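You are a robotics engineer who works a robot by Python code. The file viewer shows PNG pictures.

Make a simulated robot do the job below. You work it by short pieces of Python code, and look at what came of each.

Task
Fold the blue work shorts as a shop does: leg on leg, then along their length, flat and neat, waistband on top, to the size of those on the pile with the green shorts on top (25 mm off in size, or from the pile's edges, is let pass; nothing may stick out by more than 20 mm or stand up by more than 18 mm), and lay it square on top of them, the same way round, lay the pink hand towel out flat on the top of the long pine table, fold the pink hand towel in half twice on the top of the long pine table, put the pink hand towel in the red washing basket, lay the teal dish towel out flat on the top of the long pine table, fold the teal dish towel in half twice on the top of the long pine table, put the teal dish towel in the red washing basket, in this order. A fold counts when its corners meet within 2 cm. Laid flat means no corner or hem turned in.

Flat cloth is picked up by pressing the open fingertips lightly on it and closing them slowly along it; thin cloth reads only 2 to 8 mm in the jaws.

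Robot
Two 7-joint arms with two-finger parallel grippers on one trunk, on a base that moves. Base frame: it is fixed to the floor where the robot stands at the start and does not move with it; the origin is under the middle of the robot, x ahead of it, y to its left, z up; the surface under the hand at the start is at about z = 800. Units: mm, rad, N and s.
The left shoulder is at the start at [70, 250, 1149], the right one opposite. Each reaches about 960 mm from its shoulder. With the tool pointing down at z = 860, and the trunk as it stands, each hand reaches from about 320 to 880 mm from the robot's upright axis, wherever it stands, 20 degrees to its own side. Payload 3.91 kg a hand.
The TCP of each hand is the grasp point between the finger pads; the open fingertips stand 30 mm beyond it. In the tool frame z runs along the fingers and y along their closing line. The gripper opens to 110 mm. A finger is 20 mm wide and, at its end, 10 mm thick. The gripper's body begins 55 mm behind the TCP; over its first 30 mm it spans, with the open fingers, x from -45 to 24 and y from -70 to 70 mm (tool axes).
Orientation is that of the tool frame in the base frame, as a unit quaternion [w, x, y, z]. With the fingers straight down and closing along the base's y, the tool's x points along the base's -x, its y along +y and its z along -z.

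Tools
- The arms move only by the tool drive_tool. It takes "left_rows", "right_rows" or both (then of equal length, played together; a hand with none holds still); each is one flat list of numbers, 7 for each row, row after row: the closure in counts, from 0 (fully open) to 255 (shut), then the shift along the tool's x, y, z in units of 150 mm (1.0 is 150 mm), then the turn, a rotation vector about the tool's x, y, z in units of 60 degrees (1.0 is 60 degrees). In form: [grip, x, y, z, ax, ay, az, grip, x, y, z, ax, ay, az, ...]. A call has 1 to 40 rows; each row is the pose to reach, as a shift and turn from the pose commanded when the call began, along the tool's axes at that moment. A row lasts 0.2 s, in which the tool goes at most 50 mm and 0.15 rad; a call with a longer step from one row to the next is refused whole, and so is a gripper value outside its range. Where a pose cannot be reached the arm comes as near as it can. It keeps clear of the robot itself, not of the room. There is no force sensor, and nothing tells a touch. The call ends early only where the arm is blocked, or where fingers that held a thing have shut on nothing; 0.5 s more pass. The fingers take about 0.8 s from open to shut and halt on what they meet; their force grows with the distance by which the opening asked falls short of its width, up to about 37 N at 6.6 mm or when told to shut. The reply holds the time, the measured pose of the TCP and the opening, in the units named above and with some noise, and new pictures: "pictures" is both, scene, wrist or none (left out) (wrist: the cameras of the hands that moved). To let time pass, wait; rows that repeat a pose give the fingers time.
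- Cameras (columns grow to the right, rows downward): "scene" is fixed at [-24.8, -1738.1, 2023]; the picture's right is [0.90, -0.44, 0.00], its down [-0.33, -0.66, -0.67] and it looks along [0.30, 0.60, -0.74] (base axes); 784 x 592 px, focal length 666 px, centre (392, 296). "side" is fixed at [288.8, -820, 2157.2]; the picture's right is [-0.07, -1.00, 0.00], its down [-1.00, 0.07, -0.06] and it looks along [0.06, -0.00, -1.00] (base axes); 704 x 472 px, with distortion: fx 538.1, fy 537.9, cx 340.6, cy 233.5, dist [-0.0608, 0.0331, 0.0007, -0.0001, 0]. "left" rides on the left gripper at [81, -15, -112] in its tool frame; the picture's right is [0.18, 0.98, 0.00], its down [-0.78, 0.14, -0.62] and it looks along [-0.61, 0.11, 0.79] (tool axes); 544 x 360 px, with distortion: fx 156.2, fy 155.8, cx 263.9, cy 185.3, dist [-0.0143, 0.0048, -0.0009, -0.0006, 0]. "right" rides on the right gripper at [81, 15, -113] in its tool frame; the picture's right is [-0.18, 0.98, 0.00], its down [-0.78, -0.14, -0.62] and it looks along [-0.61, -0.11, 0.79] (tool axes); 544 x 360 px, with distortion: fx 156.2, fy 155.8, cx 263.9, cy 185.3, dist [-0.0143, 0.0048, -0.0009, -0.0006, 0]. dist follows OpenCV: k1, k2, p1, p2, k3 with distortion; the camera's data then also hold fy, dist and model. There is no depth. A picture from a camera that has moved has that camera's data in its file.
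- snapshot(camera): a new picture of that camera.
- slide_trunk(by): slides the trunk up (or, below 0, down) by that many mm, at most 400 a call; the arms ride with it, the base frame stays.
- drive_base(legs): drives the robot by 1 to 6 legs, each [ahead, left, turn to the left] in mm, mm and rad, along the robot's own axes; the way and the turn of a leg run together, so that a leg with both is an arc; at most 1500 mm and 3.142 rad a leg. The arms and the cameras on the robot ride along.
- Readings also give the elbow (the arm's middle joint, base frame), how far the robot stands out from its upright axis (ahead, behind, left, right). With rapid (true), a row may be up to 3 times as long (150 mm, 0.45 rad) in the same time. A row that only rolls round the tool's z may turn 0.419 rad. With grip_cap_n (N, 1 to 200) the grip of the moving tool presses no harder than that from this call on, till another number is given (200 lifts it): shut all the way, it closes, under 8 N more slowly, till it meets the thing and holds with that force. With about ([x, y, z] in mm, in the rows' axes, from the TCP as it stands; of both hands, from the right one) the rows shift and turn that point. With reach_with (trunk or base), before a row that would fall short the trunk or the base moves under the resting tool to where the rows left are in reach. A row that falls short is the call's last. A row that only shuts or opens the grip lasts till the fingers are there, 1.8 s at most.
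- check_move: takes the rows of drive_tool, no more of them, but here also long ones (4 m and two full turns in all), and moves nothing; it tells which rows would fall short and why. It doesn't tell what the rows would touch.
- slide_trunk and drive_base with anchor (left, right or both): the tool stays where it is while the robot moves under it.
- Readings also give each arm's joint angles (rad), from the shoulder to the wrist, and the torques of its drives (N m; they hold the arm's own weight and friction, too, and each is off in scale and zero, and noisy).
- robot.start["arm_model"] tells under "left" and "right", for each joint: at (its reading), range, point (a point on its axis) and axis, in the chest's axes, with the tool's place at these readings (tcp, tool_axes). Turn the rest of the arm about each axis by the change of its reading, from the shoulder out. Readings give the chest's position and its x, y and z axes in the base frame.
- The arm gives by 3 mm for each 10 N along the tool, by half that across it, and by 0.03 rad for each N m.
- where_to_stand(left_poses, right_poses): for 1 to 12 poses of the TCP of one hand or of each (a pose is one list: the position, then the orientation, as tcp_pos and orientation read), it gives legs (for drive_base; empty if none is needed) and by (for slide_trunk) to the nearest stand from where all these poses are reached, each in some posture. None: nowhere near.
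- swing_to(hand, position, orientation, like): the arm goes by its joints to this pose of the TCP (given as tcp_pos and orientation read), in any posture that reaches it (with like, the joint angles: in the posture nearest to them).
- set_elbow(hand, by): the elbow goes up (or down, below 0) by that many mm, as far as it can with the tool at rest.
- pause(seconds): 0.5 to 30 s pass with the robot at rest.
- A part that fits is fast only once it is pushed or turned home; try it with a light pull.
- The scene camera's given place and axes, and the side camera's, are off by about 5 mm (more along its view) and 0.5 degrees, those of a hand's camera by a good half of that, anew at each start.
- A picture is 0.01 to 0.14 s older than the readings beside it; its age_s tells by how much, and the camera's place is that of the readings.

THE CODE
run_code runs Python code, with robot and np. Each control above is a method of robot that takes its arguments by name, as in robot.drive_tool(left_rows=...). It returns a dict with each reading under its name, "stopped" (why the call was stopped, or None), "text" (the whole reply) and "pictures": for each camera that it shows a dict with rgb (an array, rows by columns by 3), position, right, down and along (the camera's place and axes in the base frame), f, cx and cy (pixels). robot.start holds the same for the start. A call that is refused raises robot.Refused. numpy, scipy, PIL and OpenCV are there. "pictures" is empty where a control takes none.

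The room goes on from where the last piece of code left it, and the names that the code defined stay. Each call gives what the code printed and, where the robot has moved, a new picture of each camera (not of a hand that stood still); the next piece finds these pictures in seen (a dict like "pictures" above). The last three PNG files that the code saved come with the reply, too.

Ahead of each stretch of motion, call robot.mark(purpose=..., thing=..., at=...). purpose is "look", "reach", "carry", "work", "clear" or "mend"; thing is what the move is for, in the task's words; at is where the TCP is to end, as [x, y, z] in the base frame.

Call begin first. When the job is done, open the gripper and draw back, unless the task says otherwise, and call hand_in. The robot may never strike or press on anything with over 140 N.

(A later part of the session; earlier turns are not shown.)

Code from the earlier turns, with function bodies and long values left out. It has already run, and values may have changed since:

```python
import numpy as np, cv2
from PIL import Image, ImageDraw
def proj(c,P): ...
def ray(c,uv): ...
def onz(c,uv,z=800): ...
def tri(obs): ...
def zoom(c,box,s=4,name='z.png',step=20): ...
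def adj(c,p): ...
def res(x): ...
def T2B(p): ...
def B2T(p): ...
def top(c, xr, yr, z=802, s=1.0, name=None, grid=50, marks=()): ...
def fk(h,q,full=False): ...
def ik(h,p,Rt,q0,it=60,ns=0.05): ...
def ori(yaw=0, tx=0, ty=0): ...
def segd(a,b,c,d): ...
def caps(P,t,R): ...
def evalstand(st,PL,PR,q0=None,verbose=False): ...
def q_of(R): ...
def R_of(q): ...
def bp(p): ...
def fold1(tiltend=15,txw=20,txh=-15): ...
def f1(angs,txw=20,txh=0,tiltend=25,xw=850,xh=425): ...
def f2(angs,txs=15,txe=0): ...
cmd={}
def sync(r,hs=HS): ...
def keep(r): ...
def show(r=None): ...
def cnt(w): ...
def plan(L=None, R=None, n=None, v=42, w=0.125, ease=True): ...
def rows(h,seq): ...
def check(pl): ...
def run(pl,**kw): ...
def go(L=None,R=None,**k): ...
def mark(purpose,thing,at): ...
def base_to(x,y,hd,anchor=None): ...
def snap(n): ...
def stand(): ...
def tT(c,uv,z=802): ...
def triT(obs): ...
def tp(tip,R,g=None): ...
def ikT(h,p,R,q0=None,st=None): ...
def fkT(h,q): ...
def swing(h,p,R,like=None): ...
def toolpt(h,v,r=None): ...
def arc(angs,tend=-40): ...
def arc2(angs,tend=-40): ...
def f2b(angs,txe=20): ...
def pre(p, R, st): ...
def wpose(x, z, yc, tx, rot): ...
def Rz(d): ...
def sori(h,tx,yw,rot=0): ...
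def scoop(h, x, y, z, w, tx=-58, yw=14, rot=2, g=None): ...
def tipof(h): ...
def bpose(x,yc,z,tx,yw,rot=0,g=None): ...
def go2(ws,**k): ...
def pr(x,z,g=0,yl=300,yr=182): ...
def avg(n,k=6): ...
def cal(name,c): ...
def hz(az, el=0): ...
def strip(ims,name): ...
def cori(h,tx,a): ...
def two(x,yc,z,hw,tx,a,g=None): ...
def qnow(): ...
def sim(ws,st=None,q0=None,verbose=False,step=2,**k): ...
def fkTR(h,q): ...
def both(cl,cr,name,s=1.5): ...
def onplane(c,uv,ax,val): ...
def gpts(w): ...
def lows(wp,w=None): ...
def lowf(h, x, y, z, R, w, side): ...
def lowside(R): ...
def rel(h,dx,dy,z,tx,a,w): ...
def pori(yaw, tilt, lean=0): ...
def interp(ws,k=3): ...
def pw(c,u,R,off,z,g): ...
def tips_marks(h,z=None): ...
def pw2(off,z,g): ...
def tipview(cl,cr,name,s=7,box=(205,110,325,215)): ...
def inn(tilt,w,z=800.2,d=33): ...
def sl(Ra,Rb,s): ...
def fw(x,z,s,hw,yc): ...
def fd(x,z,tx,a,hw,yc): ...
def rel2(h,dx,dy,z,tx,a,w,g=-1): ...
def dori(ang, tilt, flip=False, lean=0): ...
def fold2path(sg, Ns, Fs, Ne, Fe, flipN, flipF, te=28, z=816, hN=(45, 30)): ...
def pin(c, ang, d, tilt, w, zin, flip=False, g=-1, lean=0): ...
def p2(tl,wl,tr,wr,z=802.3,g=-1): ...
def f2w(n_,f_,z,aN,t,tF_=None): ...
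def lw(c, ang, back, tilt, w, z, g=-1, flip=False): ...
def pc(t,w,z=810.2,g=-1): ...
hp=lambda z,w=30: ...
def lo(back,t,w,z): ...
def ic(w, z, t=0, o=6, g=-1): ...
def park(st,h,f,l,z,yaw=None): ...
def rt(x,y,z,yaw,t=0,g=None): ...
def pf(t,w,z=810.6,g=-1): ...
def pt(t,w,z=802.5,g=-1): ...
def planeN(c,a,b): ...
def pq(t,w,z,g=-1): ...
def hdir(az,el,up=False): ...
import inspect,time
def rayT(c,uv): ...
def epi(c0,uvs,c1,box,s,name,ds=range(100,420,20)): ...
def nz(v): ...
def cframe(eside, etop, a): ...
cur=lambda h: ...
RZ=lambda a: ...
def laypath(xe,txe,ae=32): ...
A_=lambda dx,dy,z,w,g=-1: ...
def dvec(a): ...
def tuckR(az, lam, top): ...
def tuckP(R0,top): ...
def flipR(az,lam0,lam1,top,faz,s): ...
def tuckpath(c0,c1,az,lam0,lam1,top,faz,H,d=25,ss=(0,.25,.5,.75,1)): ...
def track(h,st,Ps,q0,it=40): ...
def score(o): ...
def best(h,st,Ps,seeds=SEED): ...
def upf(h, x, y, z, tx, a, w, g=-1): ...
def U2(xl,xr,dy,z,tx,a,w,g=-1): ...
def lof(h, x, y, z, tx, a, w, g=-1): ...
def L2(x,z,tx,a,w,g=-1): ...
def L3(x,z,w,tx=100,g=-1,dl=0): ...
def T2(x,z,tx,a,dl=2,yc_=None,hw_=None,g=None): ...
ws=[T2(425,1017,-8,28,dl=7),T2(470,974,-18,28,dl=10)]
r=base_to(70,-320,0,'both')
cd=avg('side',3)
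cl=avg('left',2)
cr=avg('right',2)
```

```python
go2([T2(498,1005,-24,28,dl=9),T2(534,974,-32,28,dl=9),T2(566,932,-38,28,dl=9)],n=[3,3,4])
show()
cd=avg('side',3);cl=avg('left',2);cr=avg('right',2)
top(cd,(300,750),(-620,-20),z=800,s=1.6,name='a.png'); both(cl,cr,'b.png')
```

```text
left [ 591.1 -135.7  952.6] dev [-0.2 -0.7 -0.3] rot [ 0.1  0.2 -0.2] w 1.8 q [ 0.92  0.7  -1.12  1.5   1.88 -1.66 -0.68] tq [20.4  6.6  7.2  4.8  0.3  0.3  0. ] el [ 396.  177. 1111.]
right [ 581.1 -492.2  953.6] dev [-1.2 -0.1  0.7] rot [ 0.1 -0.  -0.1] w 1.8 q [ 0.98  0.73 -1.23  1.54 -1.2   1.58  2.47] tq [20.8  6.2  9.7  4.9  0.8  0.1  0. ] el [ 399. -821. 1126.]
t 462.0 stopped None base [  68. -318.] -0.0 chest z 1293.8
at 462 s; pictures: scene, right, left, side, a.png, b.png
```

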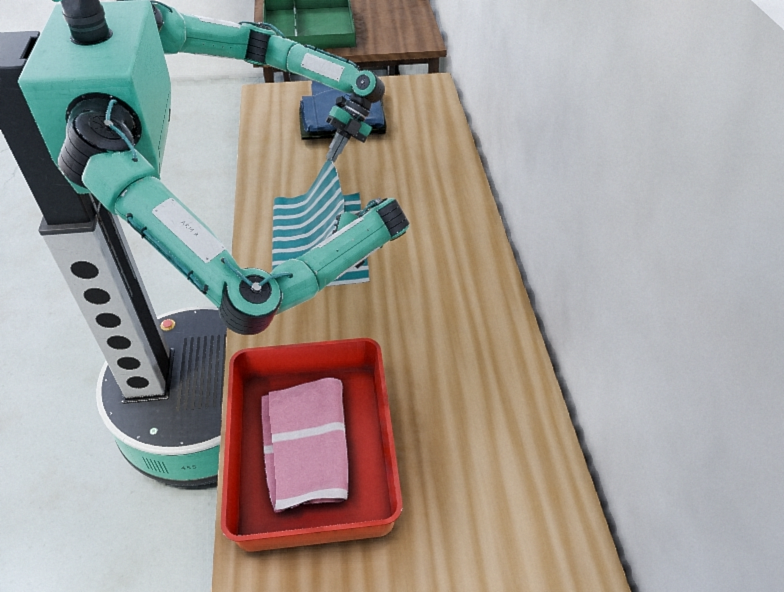

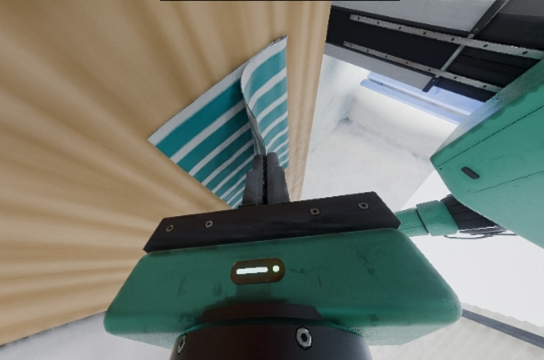

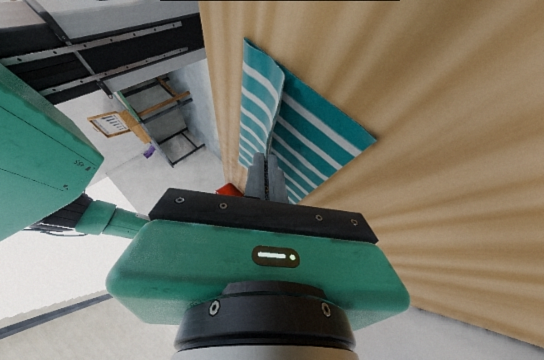

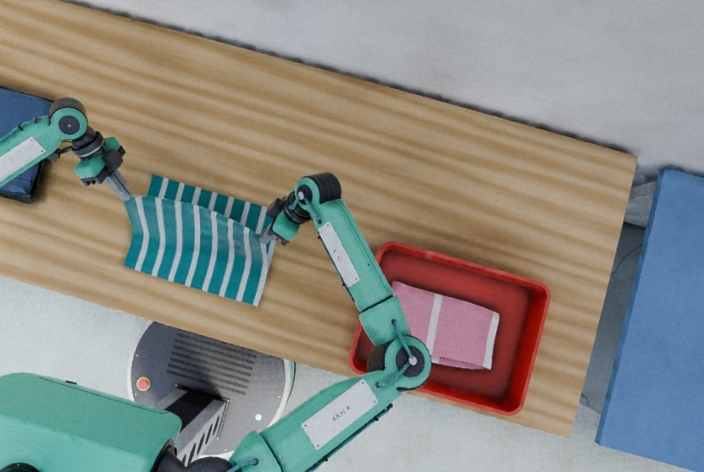

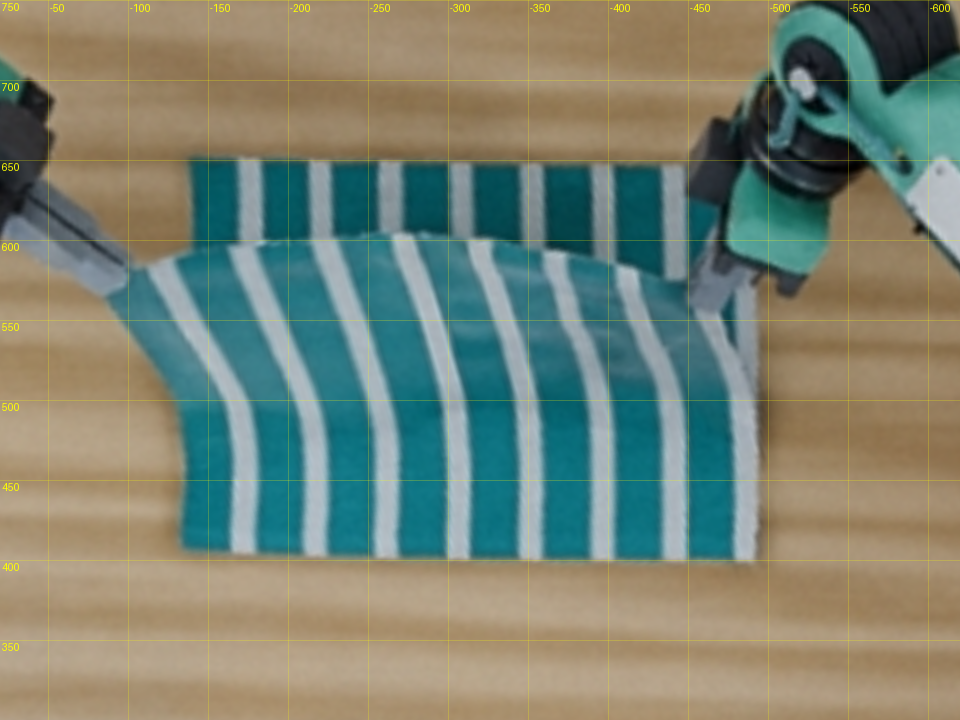

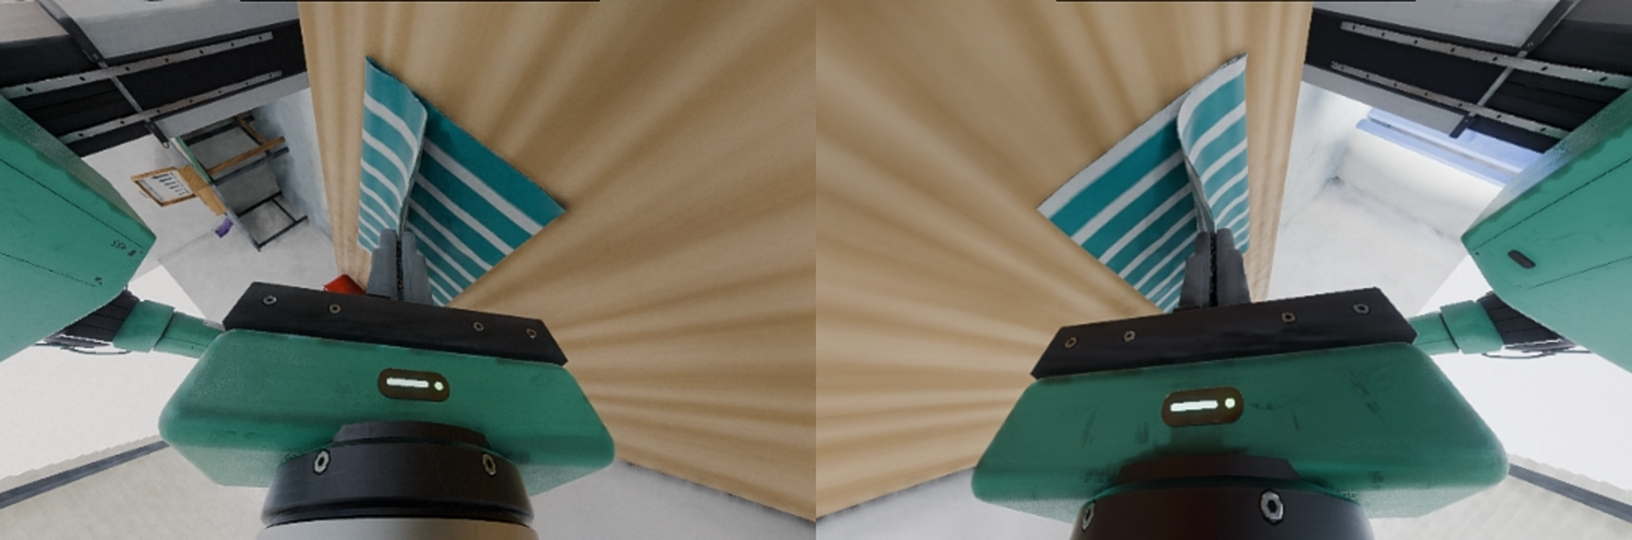

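```python
hw=165
TP={'left':np.array([640,-148.5]),'right':np.array([631,-478.5])}
B_=lambda dx,dy,z,w,g=-1,tx=-43:(rel2('left',dx,dy,z,tx,28,w,g),rel2('right',dx,dy,z,tx,28,w,g))
ws=[T2(590,890,-41,28,dl=9),T2(616,845,-43,28,dl=9),B_(0,0,804,2,None)]
print([np.round(w[0]+30*w[1][:,2],1) for w in ws[-1]],lows(ws[-1][0],2))
go2(ws,n=[3,3,4])
show()
cd=avg('side',3);cl=avg('left',2);cr=avg('right',2)
top(cd,(350,750),(-620,-20),z=800,s=1.8,name='a.png'); tipview(cl,cr,'b.png',s=5,box=(190,70,340,215))
```

```text
[array([ 638.3, -148.5,  814.9]), array([ 629.3, -478.5,  814.9])] [804.0, 812.5, 833.2]
left [ 655.8 -134.8  834.5] dev [-0.5 -0.4  0.2] rot [ 0.3 -0.2 -0.2] w 1.8 q [ 0.92  0.43 -1.17  0.9   1.8  -1.73 -1.01] tq [24.3  4.1  5.1  4.8  0.3 -0.  -0.1] el [ 438.   82. 1076.]
right [ 646.3 -492.8  835.4] dev [-1.  -0.2  1.1] rot [ 0.2 -0.2  0.1] w 1.8 q [ 0.96  0.46 -1.29  0.96 -1.24  1.66  2.15] tq [23.3  4.9  7.1  4.4  0.6  0.3  0.1] el [ 440. -730. 1087.]
t 464.6 stopped None base [  68. -318.] -0.0 chest z 1293.8
at 465 s; pictures: scene, right, left, side, a.png, b.png
```

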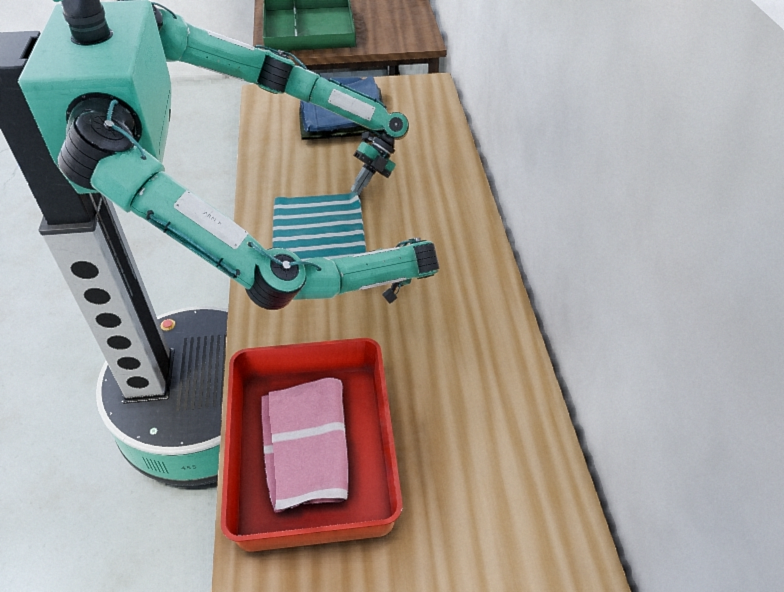

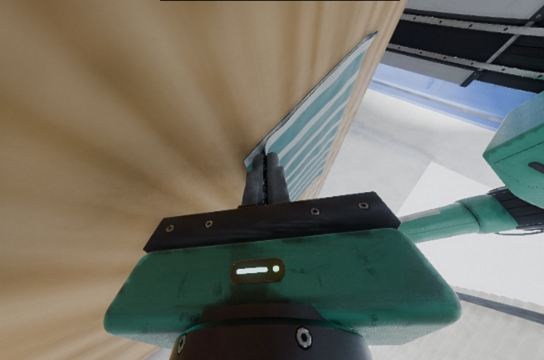

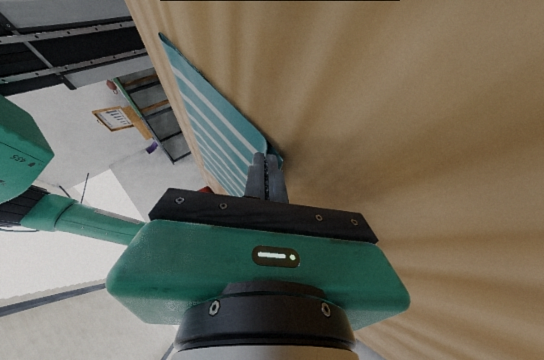

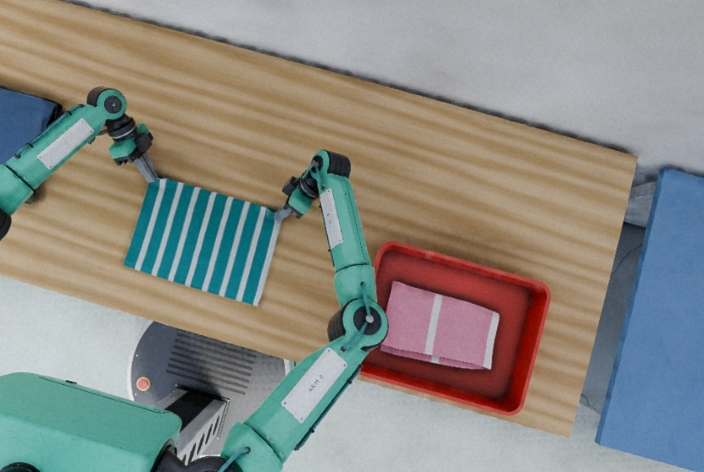

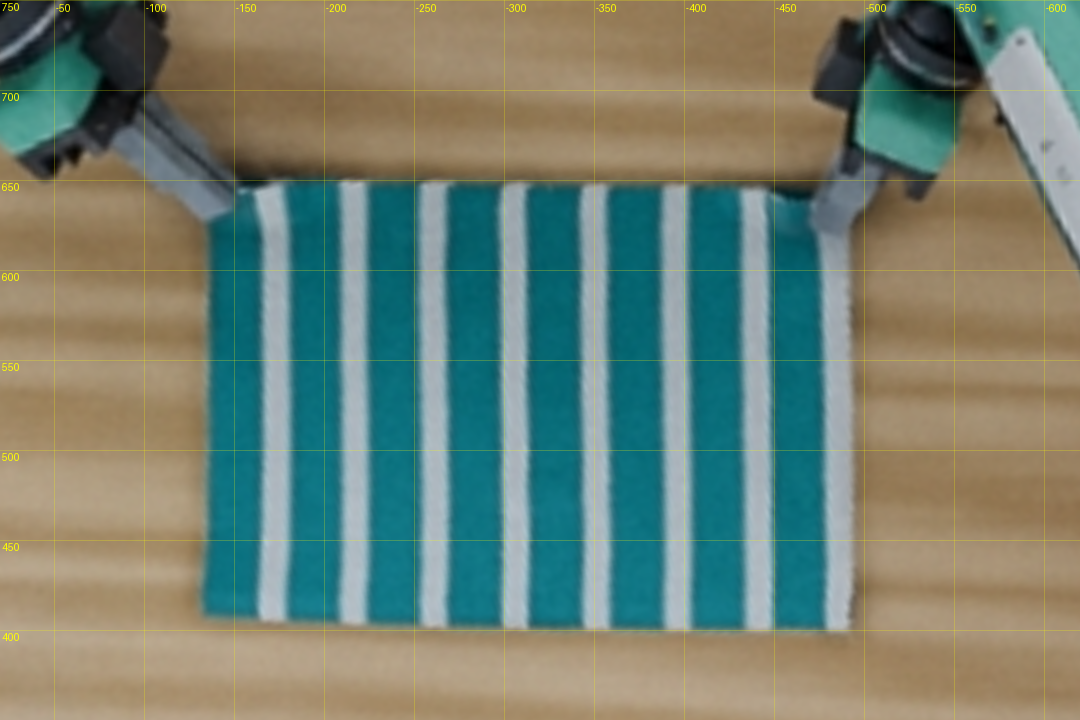

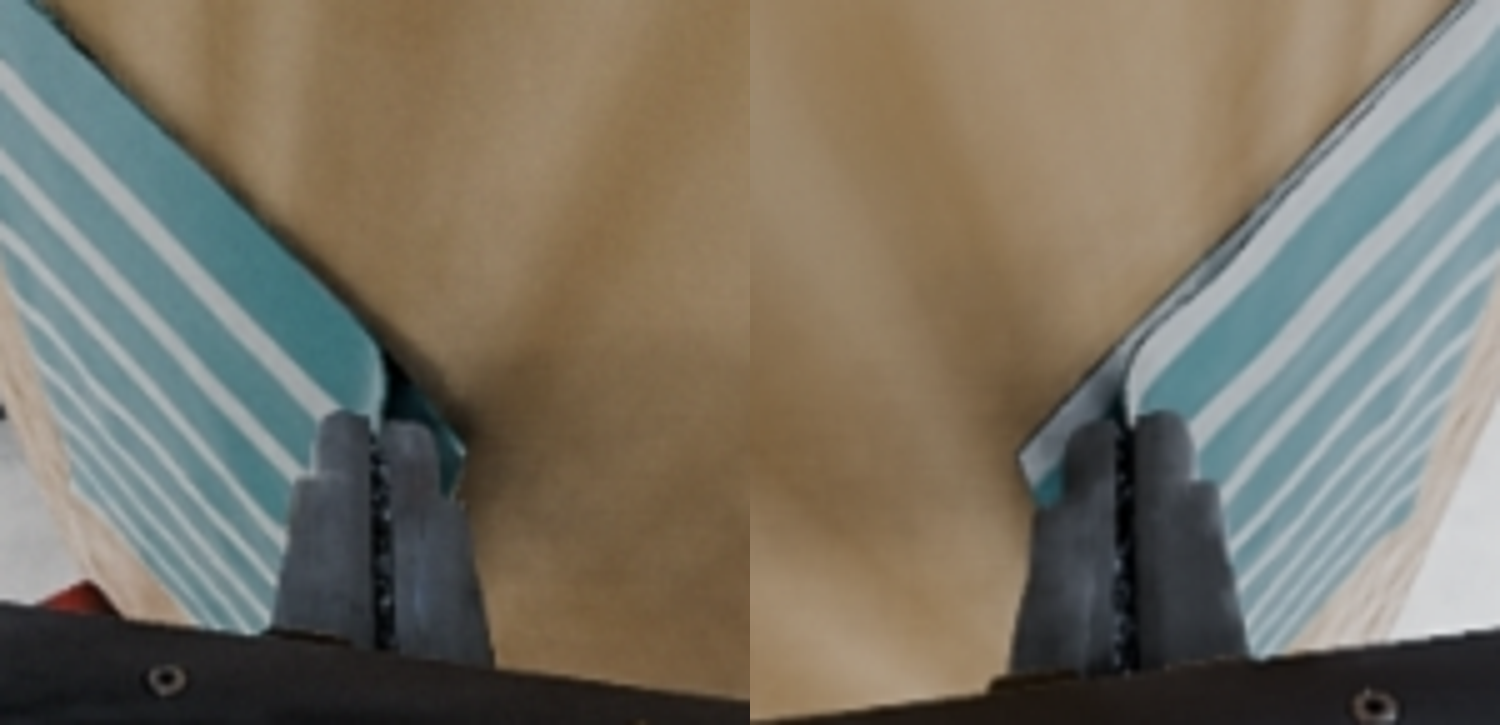

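```python
ws=[B_(0,0,804,12),B_(3,2,804,20),B_(22,14,805,24),B_(34,26,830,28,tx=-38),B_(25,40,890,32,tx=-26)]
mark('clear','teal dish towel',ws[-1][1][0])
go2(ws,n=[2,2,3,2,4])
show()
cd=avg('side',5);cs=avg('scene',4);cl=avg('left',3);cr=avg('right',3)
top(cd,(370,700),(-540,-90),z=802,s=2.4,name='a.png'); tipview(cl,cr,'b.png',s=5,box=(190,40,340,200))
```

```text
left [660.7 -94.5 929.5] dev [-0.5 -0.1  0.1] rot [-0.1 -0.2 -0.1] w 31.8 q [ 0.97  0.69 -1.13  1.33  1.77 -1.59 -0.93] tq [22.   6.5  7.1  5.   0.2  0.2 -0. ] el [ 407.  173. 1121.]
right [ 651.4 -532.4  930.4] dev [-0.8  0.2  1. ] rot [-0.1  0.1  0.1] w 31.8 q [ 1.02  0.71 -1.24  1.37 -1.31  1.52  2.24] tq [21.6  7.   9.3  4.7  0.7  0.1  0. ] el [ 409. -816. 1135.]
t 467.9 stopped None base [  68. -318.] -0.0 chest z 1293.1
at 468 s; pictures: scene, right, left, side, a.png, b.png
```

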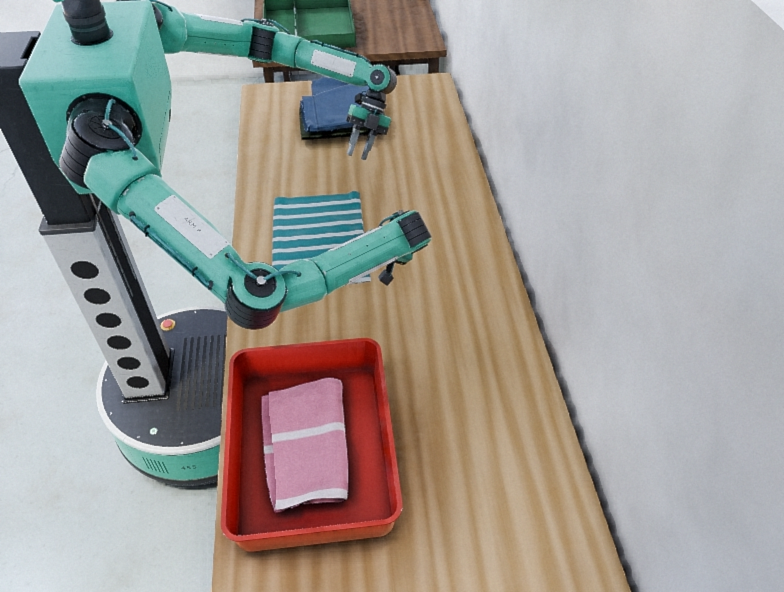

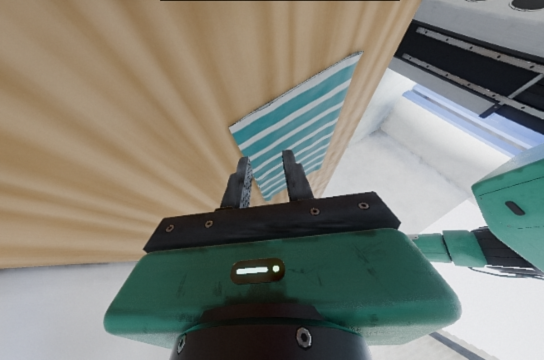

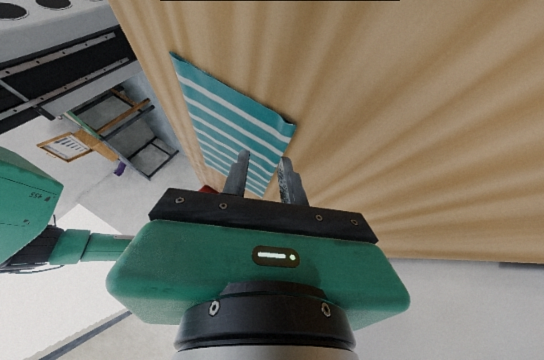

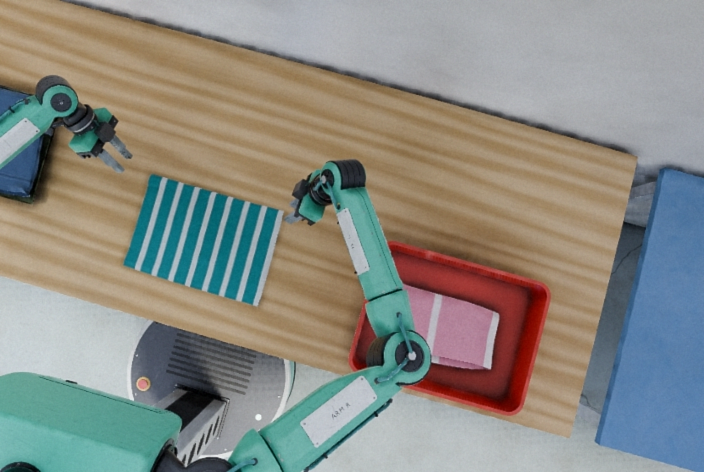

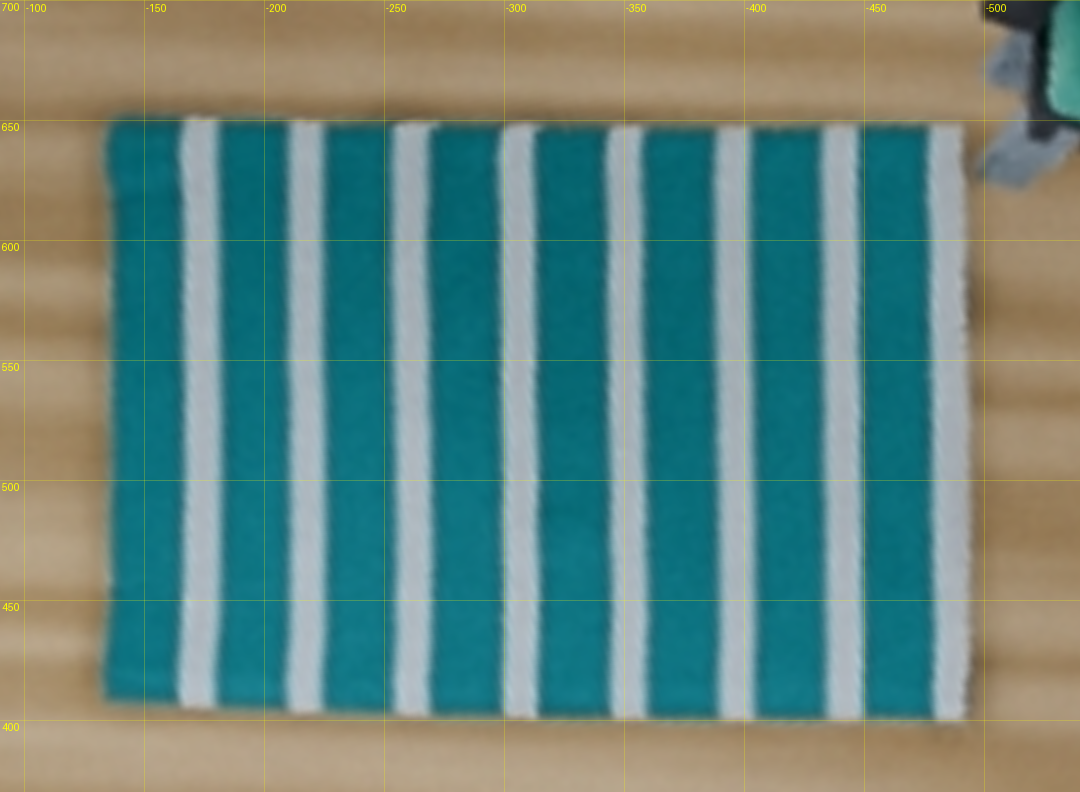

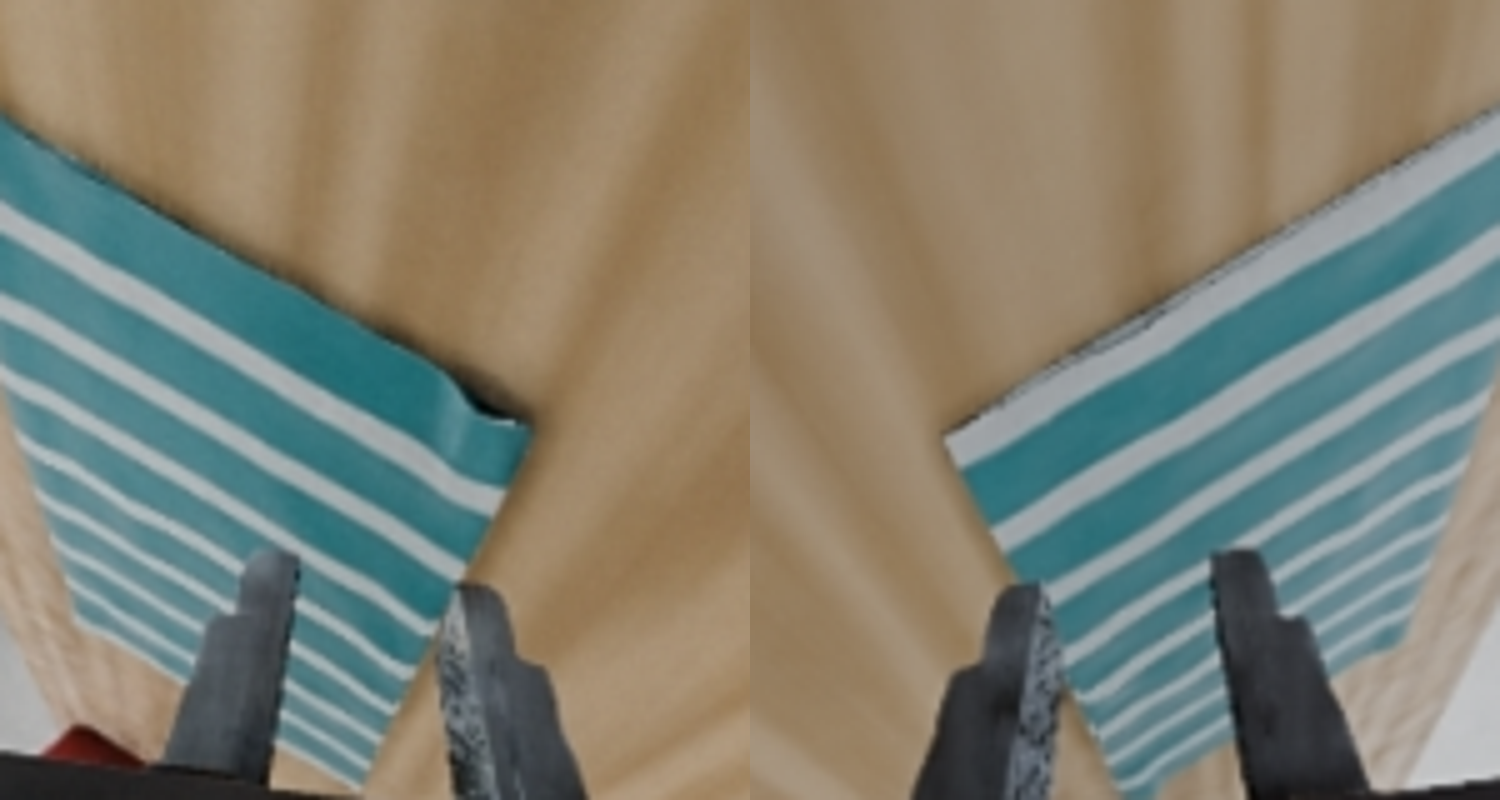

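```python
FL,FR,NL,NR=np.array([652,-137.]),np.array([648,-491.]),np.array([409,-133.]),np.array([400,-493.])
def carried(h,st):
    s0=stand(); dR=RZ(st[2]-s0[2]); c0=np.array([s0[0],s0[1],s0[3]]); c1=np.array([st[0],st[1],st[3]])
    return (c1+dR@(cmd[h][0]-c0),dR@cmd[h][1],None)
def lin(a,b,k): return [(a[0]+(b[0]-a[0])*s,sl(a[1],b[1],s),None) for s in np.arange(1,k+1)/k]
SS=(0,.12,.25,.38,.5,.62,.75,.88,1)
P_={}
for tp_ in(True,False):
    l0,l1=(55,52) if tp_ else (47,60)
    P_['right',tp_]=tuckpath(FL,FR,-132,l0,l1,tp_,-90,165,d=29,ss=SS)
    P_['left',tp_]=tuckpath(NL,NR,-52,l0,l1,tp_,-90,165,d=29,ss=SS)
q=qnow(); t0=time.time(); o1=[]
for st in[(x,y,hd,1293) for x in(70,105) for y in(-440,-480,-520) for hd in(52,60,68)]:
    row=[]
    for h in('left','right'):
        for tp_ in(True,False):
            Ps=P_[h,tp_][:5]
            o=track(h,st,lin(carried(h,st),Ps[0],6)+Ps[1:],q[h],25); row.append(score(o))
    o1.append((round(min(max(row[:2]),max(row[2:])),2),st,np.round(row,2)))
o1.sort(key=lambda r:-r[0])
for r in o1[:8]: print(r)
print(time.time()-t0)
```

```text
(np.float64(0.28), (105, -520, 68, 1293), array([ 0.35,  0.28, -6.57,  0.28]))
(np.float64(0.27), (105, -480, 60, 1293), array([ 0.31,  0.06, -6.57,  0.27]))
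(np.float64(0.24), (70, -480, 68, 1293), array([ 0.24, -0.09, -6.05,  0.28]))
(np.float64(0.23), (70, -520, 68, 1293), array([ 0.33,  0.29, -4.21,  0.23]))
(np.float64(0.22), (70, -480, 60, 1293), array([ 0.34,  0.2 , -4.1 ,  0.22]))
(np.float64(0.21), (105, -520, 60, 1293), array([  0.34,   0.34, -84.76,   0.21]))
(np.float64(0.19), (70, -440, 52, 1293), array([ 0.19,  0.03, -3.75,  0.2 ]))
(np.float64(0.19), (105, -480, 52, 1293), array([  0.24,   0.11, -85.74,   0.19]))
2.918398380279541
at 468 s; pictures: none, as the robot has not moved
```

```python
st1=(105,-510,66,1293); o2=[]
for tl_ in(True,False):
    Q={}
    for h,tp_ in(('left',tl_),('right',False)):
        Ps=P_[h,tp_][:5]; o=track(h,st1,lin(carried(h,st1),Ps[0],6)+Ps[1:],q[h],25); Q[h]=o[-1][0]
        print(h,tp_,round(score(o),2))
        for x in o[1::2]: print('   ',np.round(x[0],2),round(x[1]),round(x[2],2),round(x[3]),np.round(x[4]),np.round(x[5]))
    for st in[(x,y,hd,1293) for x in(40,100) for y in(-680,-760,-840) for hd in(45,58,68)]:
        row=[]
        for h,tp_ in(('left',tl_),('right',False)):
            qq=Q[h]; sc=[]
            for s in(.33,.66):
                o=track(h,tuple(np.array(st1)*(1-s)+np.array(st)*s),P_[h,tp_][4:5],qq,25); qq=o[0][0]; sc.append(score(o))
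            o=track(h,st,P_[h,tp_][4:],qq,25); row.append(min(score(o),*sc))
        o2.append((round(min(row),2),tl_,st,np.round(row,2)))
o2.sort(key=lambda r:-r[0])
for r in o2[:12]: print(r)
```

```text
left True 0.35
    [ 0.97  0.53 -1.29  1.31  1.89 -1.46 -0.02] 0 0.55 373 [-147.   -0. 1098.] [ 180.  160. 1028.]
    [ 0.83  0.36 -1.23  1.3   1.83 -1.31  0.87] 0 0.69 320 [ -93.  -36. 1041.] [253.  80. 976.]
    [ 0.7   0.18 -1.21  1.28  1.65 -1.09  1.78] 0 0.58 264 [-40. -87. 994.] [319. -18. 934.]
    [ 0.63  0.21 -1.25  1.86  0.9  -1.11  2.13] 0 0.61 221 [ -59. -103.  978.] [ 297. -170. 1055.]
    [ 0.6  -0.   -1.37  2.12  0.38 -1.55  2.07] 0 0.39 125 [  14. -147.  965.] [ 287. -317. 1150.]
right False 0.28
    [ 1.15  0.7  -1.54  1.17 -1.09  1.55  1.61] 0 0.46 412 [ 698. -382. 1165.] [ 689.  -35. 1035.]
    [ 1.16  0.65 -1.68  1.01 -1.06  1.65  1.05] 0 0.36 407 [ 689. -366. 1163.] [718. -38. 994.]
    [ 1.14  0.61 -1.75  0.87 -1.14  1.73  0.52] 0 0.28 398 [ 677. -355. 1150.] [736. -44. 957.]
    [ 1.09  1.14 -1.54  1.54 -1.1   1.42  0.27] 0 0.58 454 [ 750. -544. 1211.] [ 762. -205. 1062.]
    [ 0.89  1.54 -1.31  1.87 -0.92  1.22 -0.32] 0 0.64 404 [ 734. -688. 1280.] [ 776. -349. 1138.]
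left False 0.23
    [ 0.92  0.57 -1.22  1.43  1.75 -1.37 -0.98] 0 0.64 376 [-167.   -9. 1090.] [ 169.  138. 1041.]
    [ 0.84  0.4  -1.26  1.45  1.64 -1.2  -1.06] 0 0.8 330 [-109.  -31. 1047.] [ 250.   51. 1000.]
    [ 0.76  0.18 -1.3   1.34  1.54 -1.07 -1.21] 0 0.58 274 [ -33.  -71. 1010.] [332. -34. 957.]
    [ 0.85  0.21 -1.5   1.89  0.81 -1.06 -0.71] 0 0.61 242 [ -34.  -48. 1034.] [ 304. -197. 1069.]
    [ 0.99 -0.04 -1.68  2.12  0.42 -1.51 -0.61] 0 0.36 98 [  70.  -58. 1073.] [ 288. -348. 1147.]
right False 0.28
    [ 1.15  0.7  -1.54  1.17 -1.09  1.55  1.61] 0 0.46 412 [ 698. -382. 1165.] [ 689.  -35. 1035.]
    [ 1.16  0.65 -1.68  1.01 -1.06  1.65  1.05] 0 0.36 407 [ 689. -366. 1163.] [718. -38. 994.]
    [ 1.14  0.61 -1.75  0.87 -1.14  1.73  0.52] 0 0.28 398 [ 677. -355. 1150.] [736. -44. 957.]
    [ 1.09  1.14 -1.54  1.54 -1.1   1.42  0.27] 0 0.58 454 [ 750. -544. 1211.] [ 762. -205. 1062.]
    [ 0.89  1.54 -1.31  1.87 -0.92  1.22 -0.32] 0 0.64 404 [ 734. -688. 1280.] [ 776. -349. 1138.]
(np.float64(0.35), True, (40, -680, 45, 1293), array([0.35, 0.35]))
(np.float64(0.35), True, (40, -760, 58, 1293), array([0.35, 0.35]))
(np.float64(0.35), True, (100, -680, 58, 1293), array([0.35, 0.35]))
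(np.float64(0.35), True, (100, -760, 58, 1293), array([0.35, 0.35]))
(np.float64(0.35), True, (100, -760, 68, 1293), array([0.35, 0.35]))
(np.float64(0.35), True, (100, -840, 58, 1293), array([0.35, 0.35]))
(np.float64(0.35), True, (100, -840, 68, 1293), array([0.35, 0.35]))
(np.float64(0.35), False, (40, -760, 58, 1293), array([0.35, 0.35]))
(np.float64(0.35), False, (40, -840, 68, 1293), array([0.35, 0.35]))
(np.float64(0.35), False, (100, -680, 58, 1293), array([0.35, 0.35]))
(np.float64(0.35), False, (100, -760, 58, 1293), array([0.35, 0.35]))
(np.float64(0.35), False, (100, -760, 68, 1293), array([0.35, 0.35]))
at 468 s; pictures: none, as the robot has not moved
```

```python
AZ={'left':-52,'right':-132}; L0,L1=49,60
def tk(h,c,d,z,w,g=-1,lam=None,az=None,lat=0):
    az=AZ[h] if az is None else az
    R=tuckR(az,L0 if lam is None else lam,False); P=np.r_[c,0.]+dvec(az)*d+dvec(az+90)*lat; P[2]=z
    return (P-R@tuckP(R,False),R,w if g==-1 else g)
print(lows(tk('right',FL,29,799,34)))
mark('reach','teal dish towel',tk('right',FL,29,800,34)[0])
r=base_to(105,-510,66); show()
wH=[(tk('left',NL,22,828,34),tk('right',FL,22,828,34))]
pl=plan([wH[0][0]],[wH[0][1]]); print(len(pl['left']))
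print(sim(wH,verbose=True,step=4))
```

```text
[799.0, 844.2, 809.0]
left [136.7 125.  929.8] dev [0. 0. 0.] rot [0. 0. 0.] w 31.8 q [ 0.97  0.69 -1.13  1.33  1.77 -1.59 -0.93] tq [22.9  5.6  6.8  4.2  0.1  0.1 -0.1] el [-2.10e+02 -1.00e+00  1.12e+03]
right [534.1 -59.2 930. ] dev [0. 0. 0.] rot [0. 0. 0.] w 31.8 q [ 1.02  0.71 -1.24  1.37 -1.31  1.52  2.24] tq [21.3  6.4  9.3  4.3  0.6  0.   0. ] el [ 696. -394. 1135.]
t 471.1 stopped None base [ 103. -511.] 66.4 chest z 1293.0
12
 l e0 [ 0.91  0.57 -1.18  1.43  1.74 -1.4  -0.97] el[-174.  -12. 1088.] r e0 [ 1.2   0.7  -1.61  1.16 -1.03  1.54  1.61] el[ 698. -375. 1179.] 346
 l e0 [ 0.83  0.39 -1.22  1.46  1.65 -1.22 -1.06] el[-110.  -35. 1045.] r e0 [ 1.2   0.65 -1.71  0.98 -1.02  1.69  1.  ] el[ 688. -360. 1173.] 236
 l e0 [ 0.77  0.2  -1.26  1.38  1.57 -1.1  -1.2 ] el[ -42.  -68. 1014.] r e0 [ 1.19  0.61 -1.79  0.86 -1.08  1.78  0.51] el[ 679. -348. 1166.] 156
(0, 156, np.float64(0.23), 229)
at 471 s; pictures: scene, right, left, side
```

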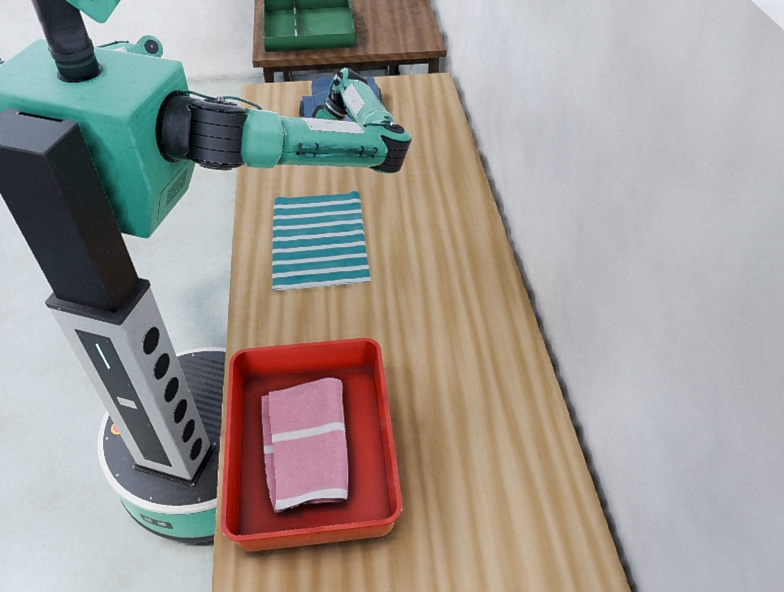

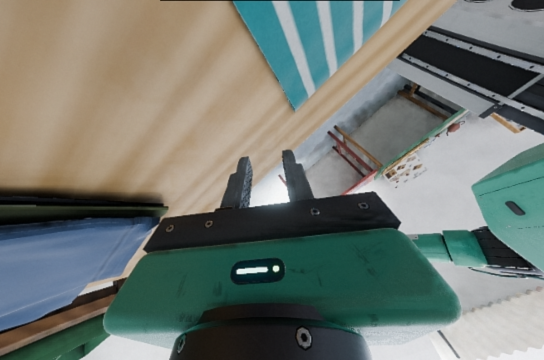

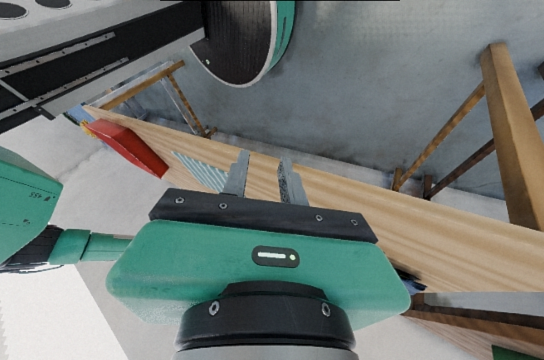

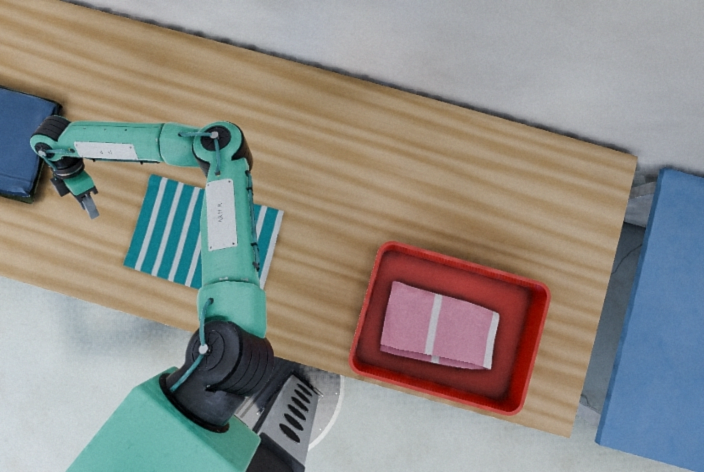

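```python
L0=47
go2([(tk('left',NL,24,822,34),tk('right',FL,24,822,34))],n=15)
show()
cd=avg('side',3);cs=avg('scene',3);cl=avg('left',3);cr=avg('right',3)
zoom(cl,(190,70,340,215),5,'s0.png',step=10); zoom(cr,(190,70,340,215),5,'s1.png',step=10)
strip([Image.open(f's{i}.png') for i in(0,1)],'a.png')
ims=[top(cl,(370,500),(-220,-90),z=802,s=5,name='im',grid=10),top(cr,(570,700),(-220,-90),z=802,s=5,name='im',grid=10)]
strip(ims,'b.png'); Image.open('a.png').save('aa.png');Image.open('b.png').save('bb.png')
top(cd,(330,720),(-540,-20),z=802,s=2,name='c.png')
```

```text
left [ 414.8 -140.5  849.9] dev [ 0.4 -0.5  0.1] rot [-0.3  0.1  0. ] w 31.8 q [ 0.74  0.2  -1.24  1.42  1.49 -1.12 -1.15] tq [18.6 -3.4  5.5  7.6  0.1  0.7 -0.1] el [ -41.  -70. 1006.]
right [ 646.2 -143.1  850. ] dev [0.2 0.5 0.2] rot [-0.2  0.1 -0. ] w 31.8 q [ 0.98  0.66 -1.32  0.97 -1.42  1.9   0.62] tq [22.7  7.2  7.5  2.8  0.3  0.6  0.1] el [ 682. -384. 1116.]
t 475.2 stopped None base [ 103. -511.] 66.3 chest z 1292.5
at 475 s; pictures: scene, right, left, side, aa.png, bb.png, c.png
```

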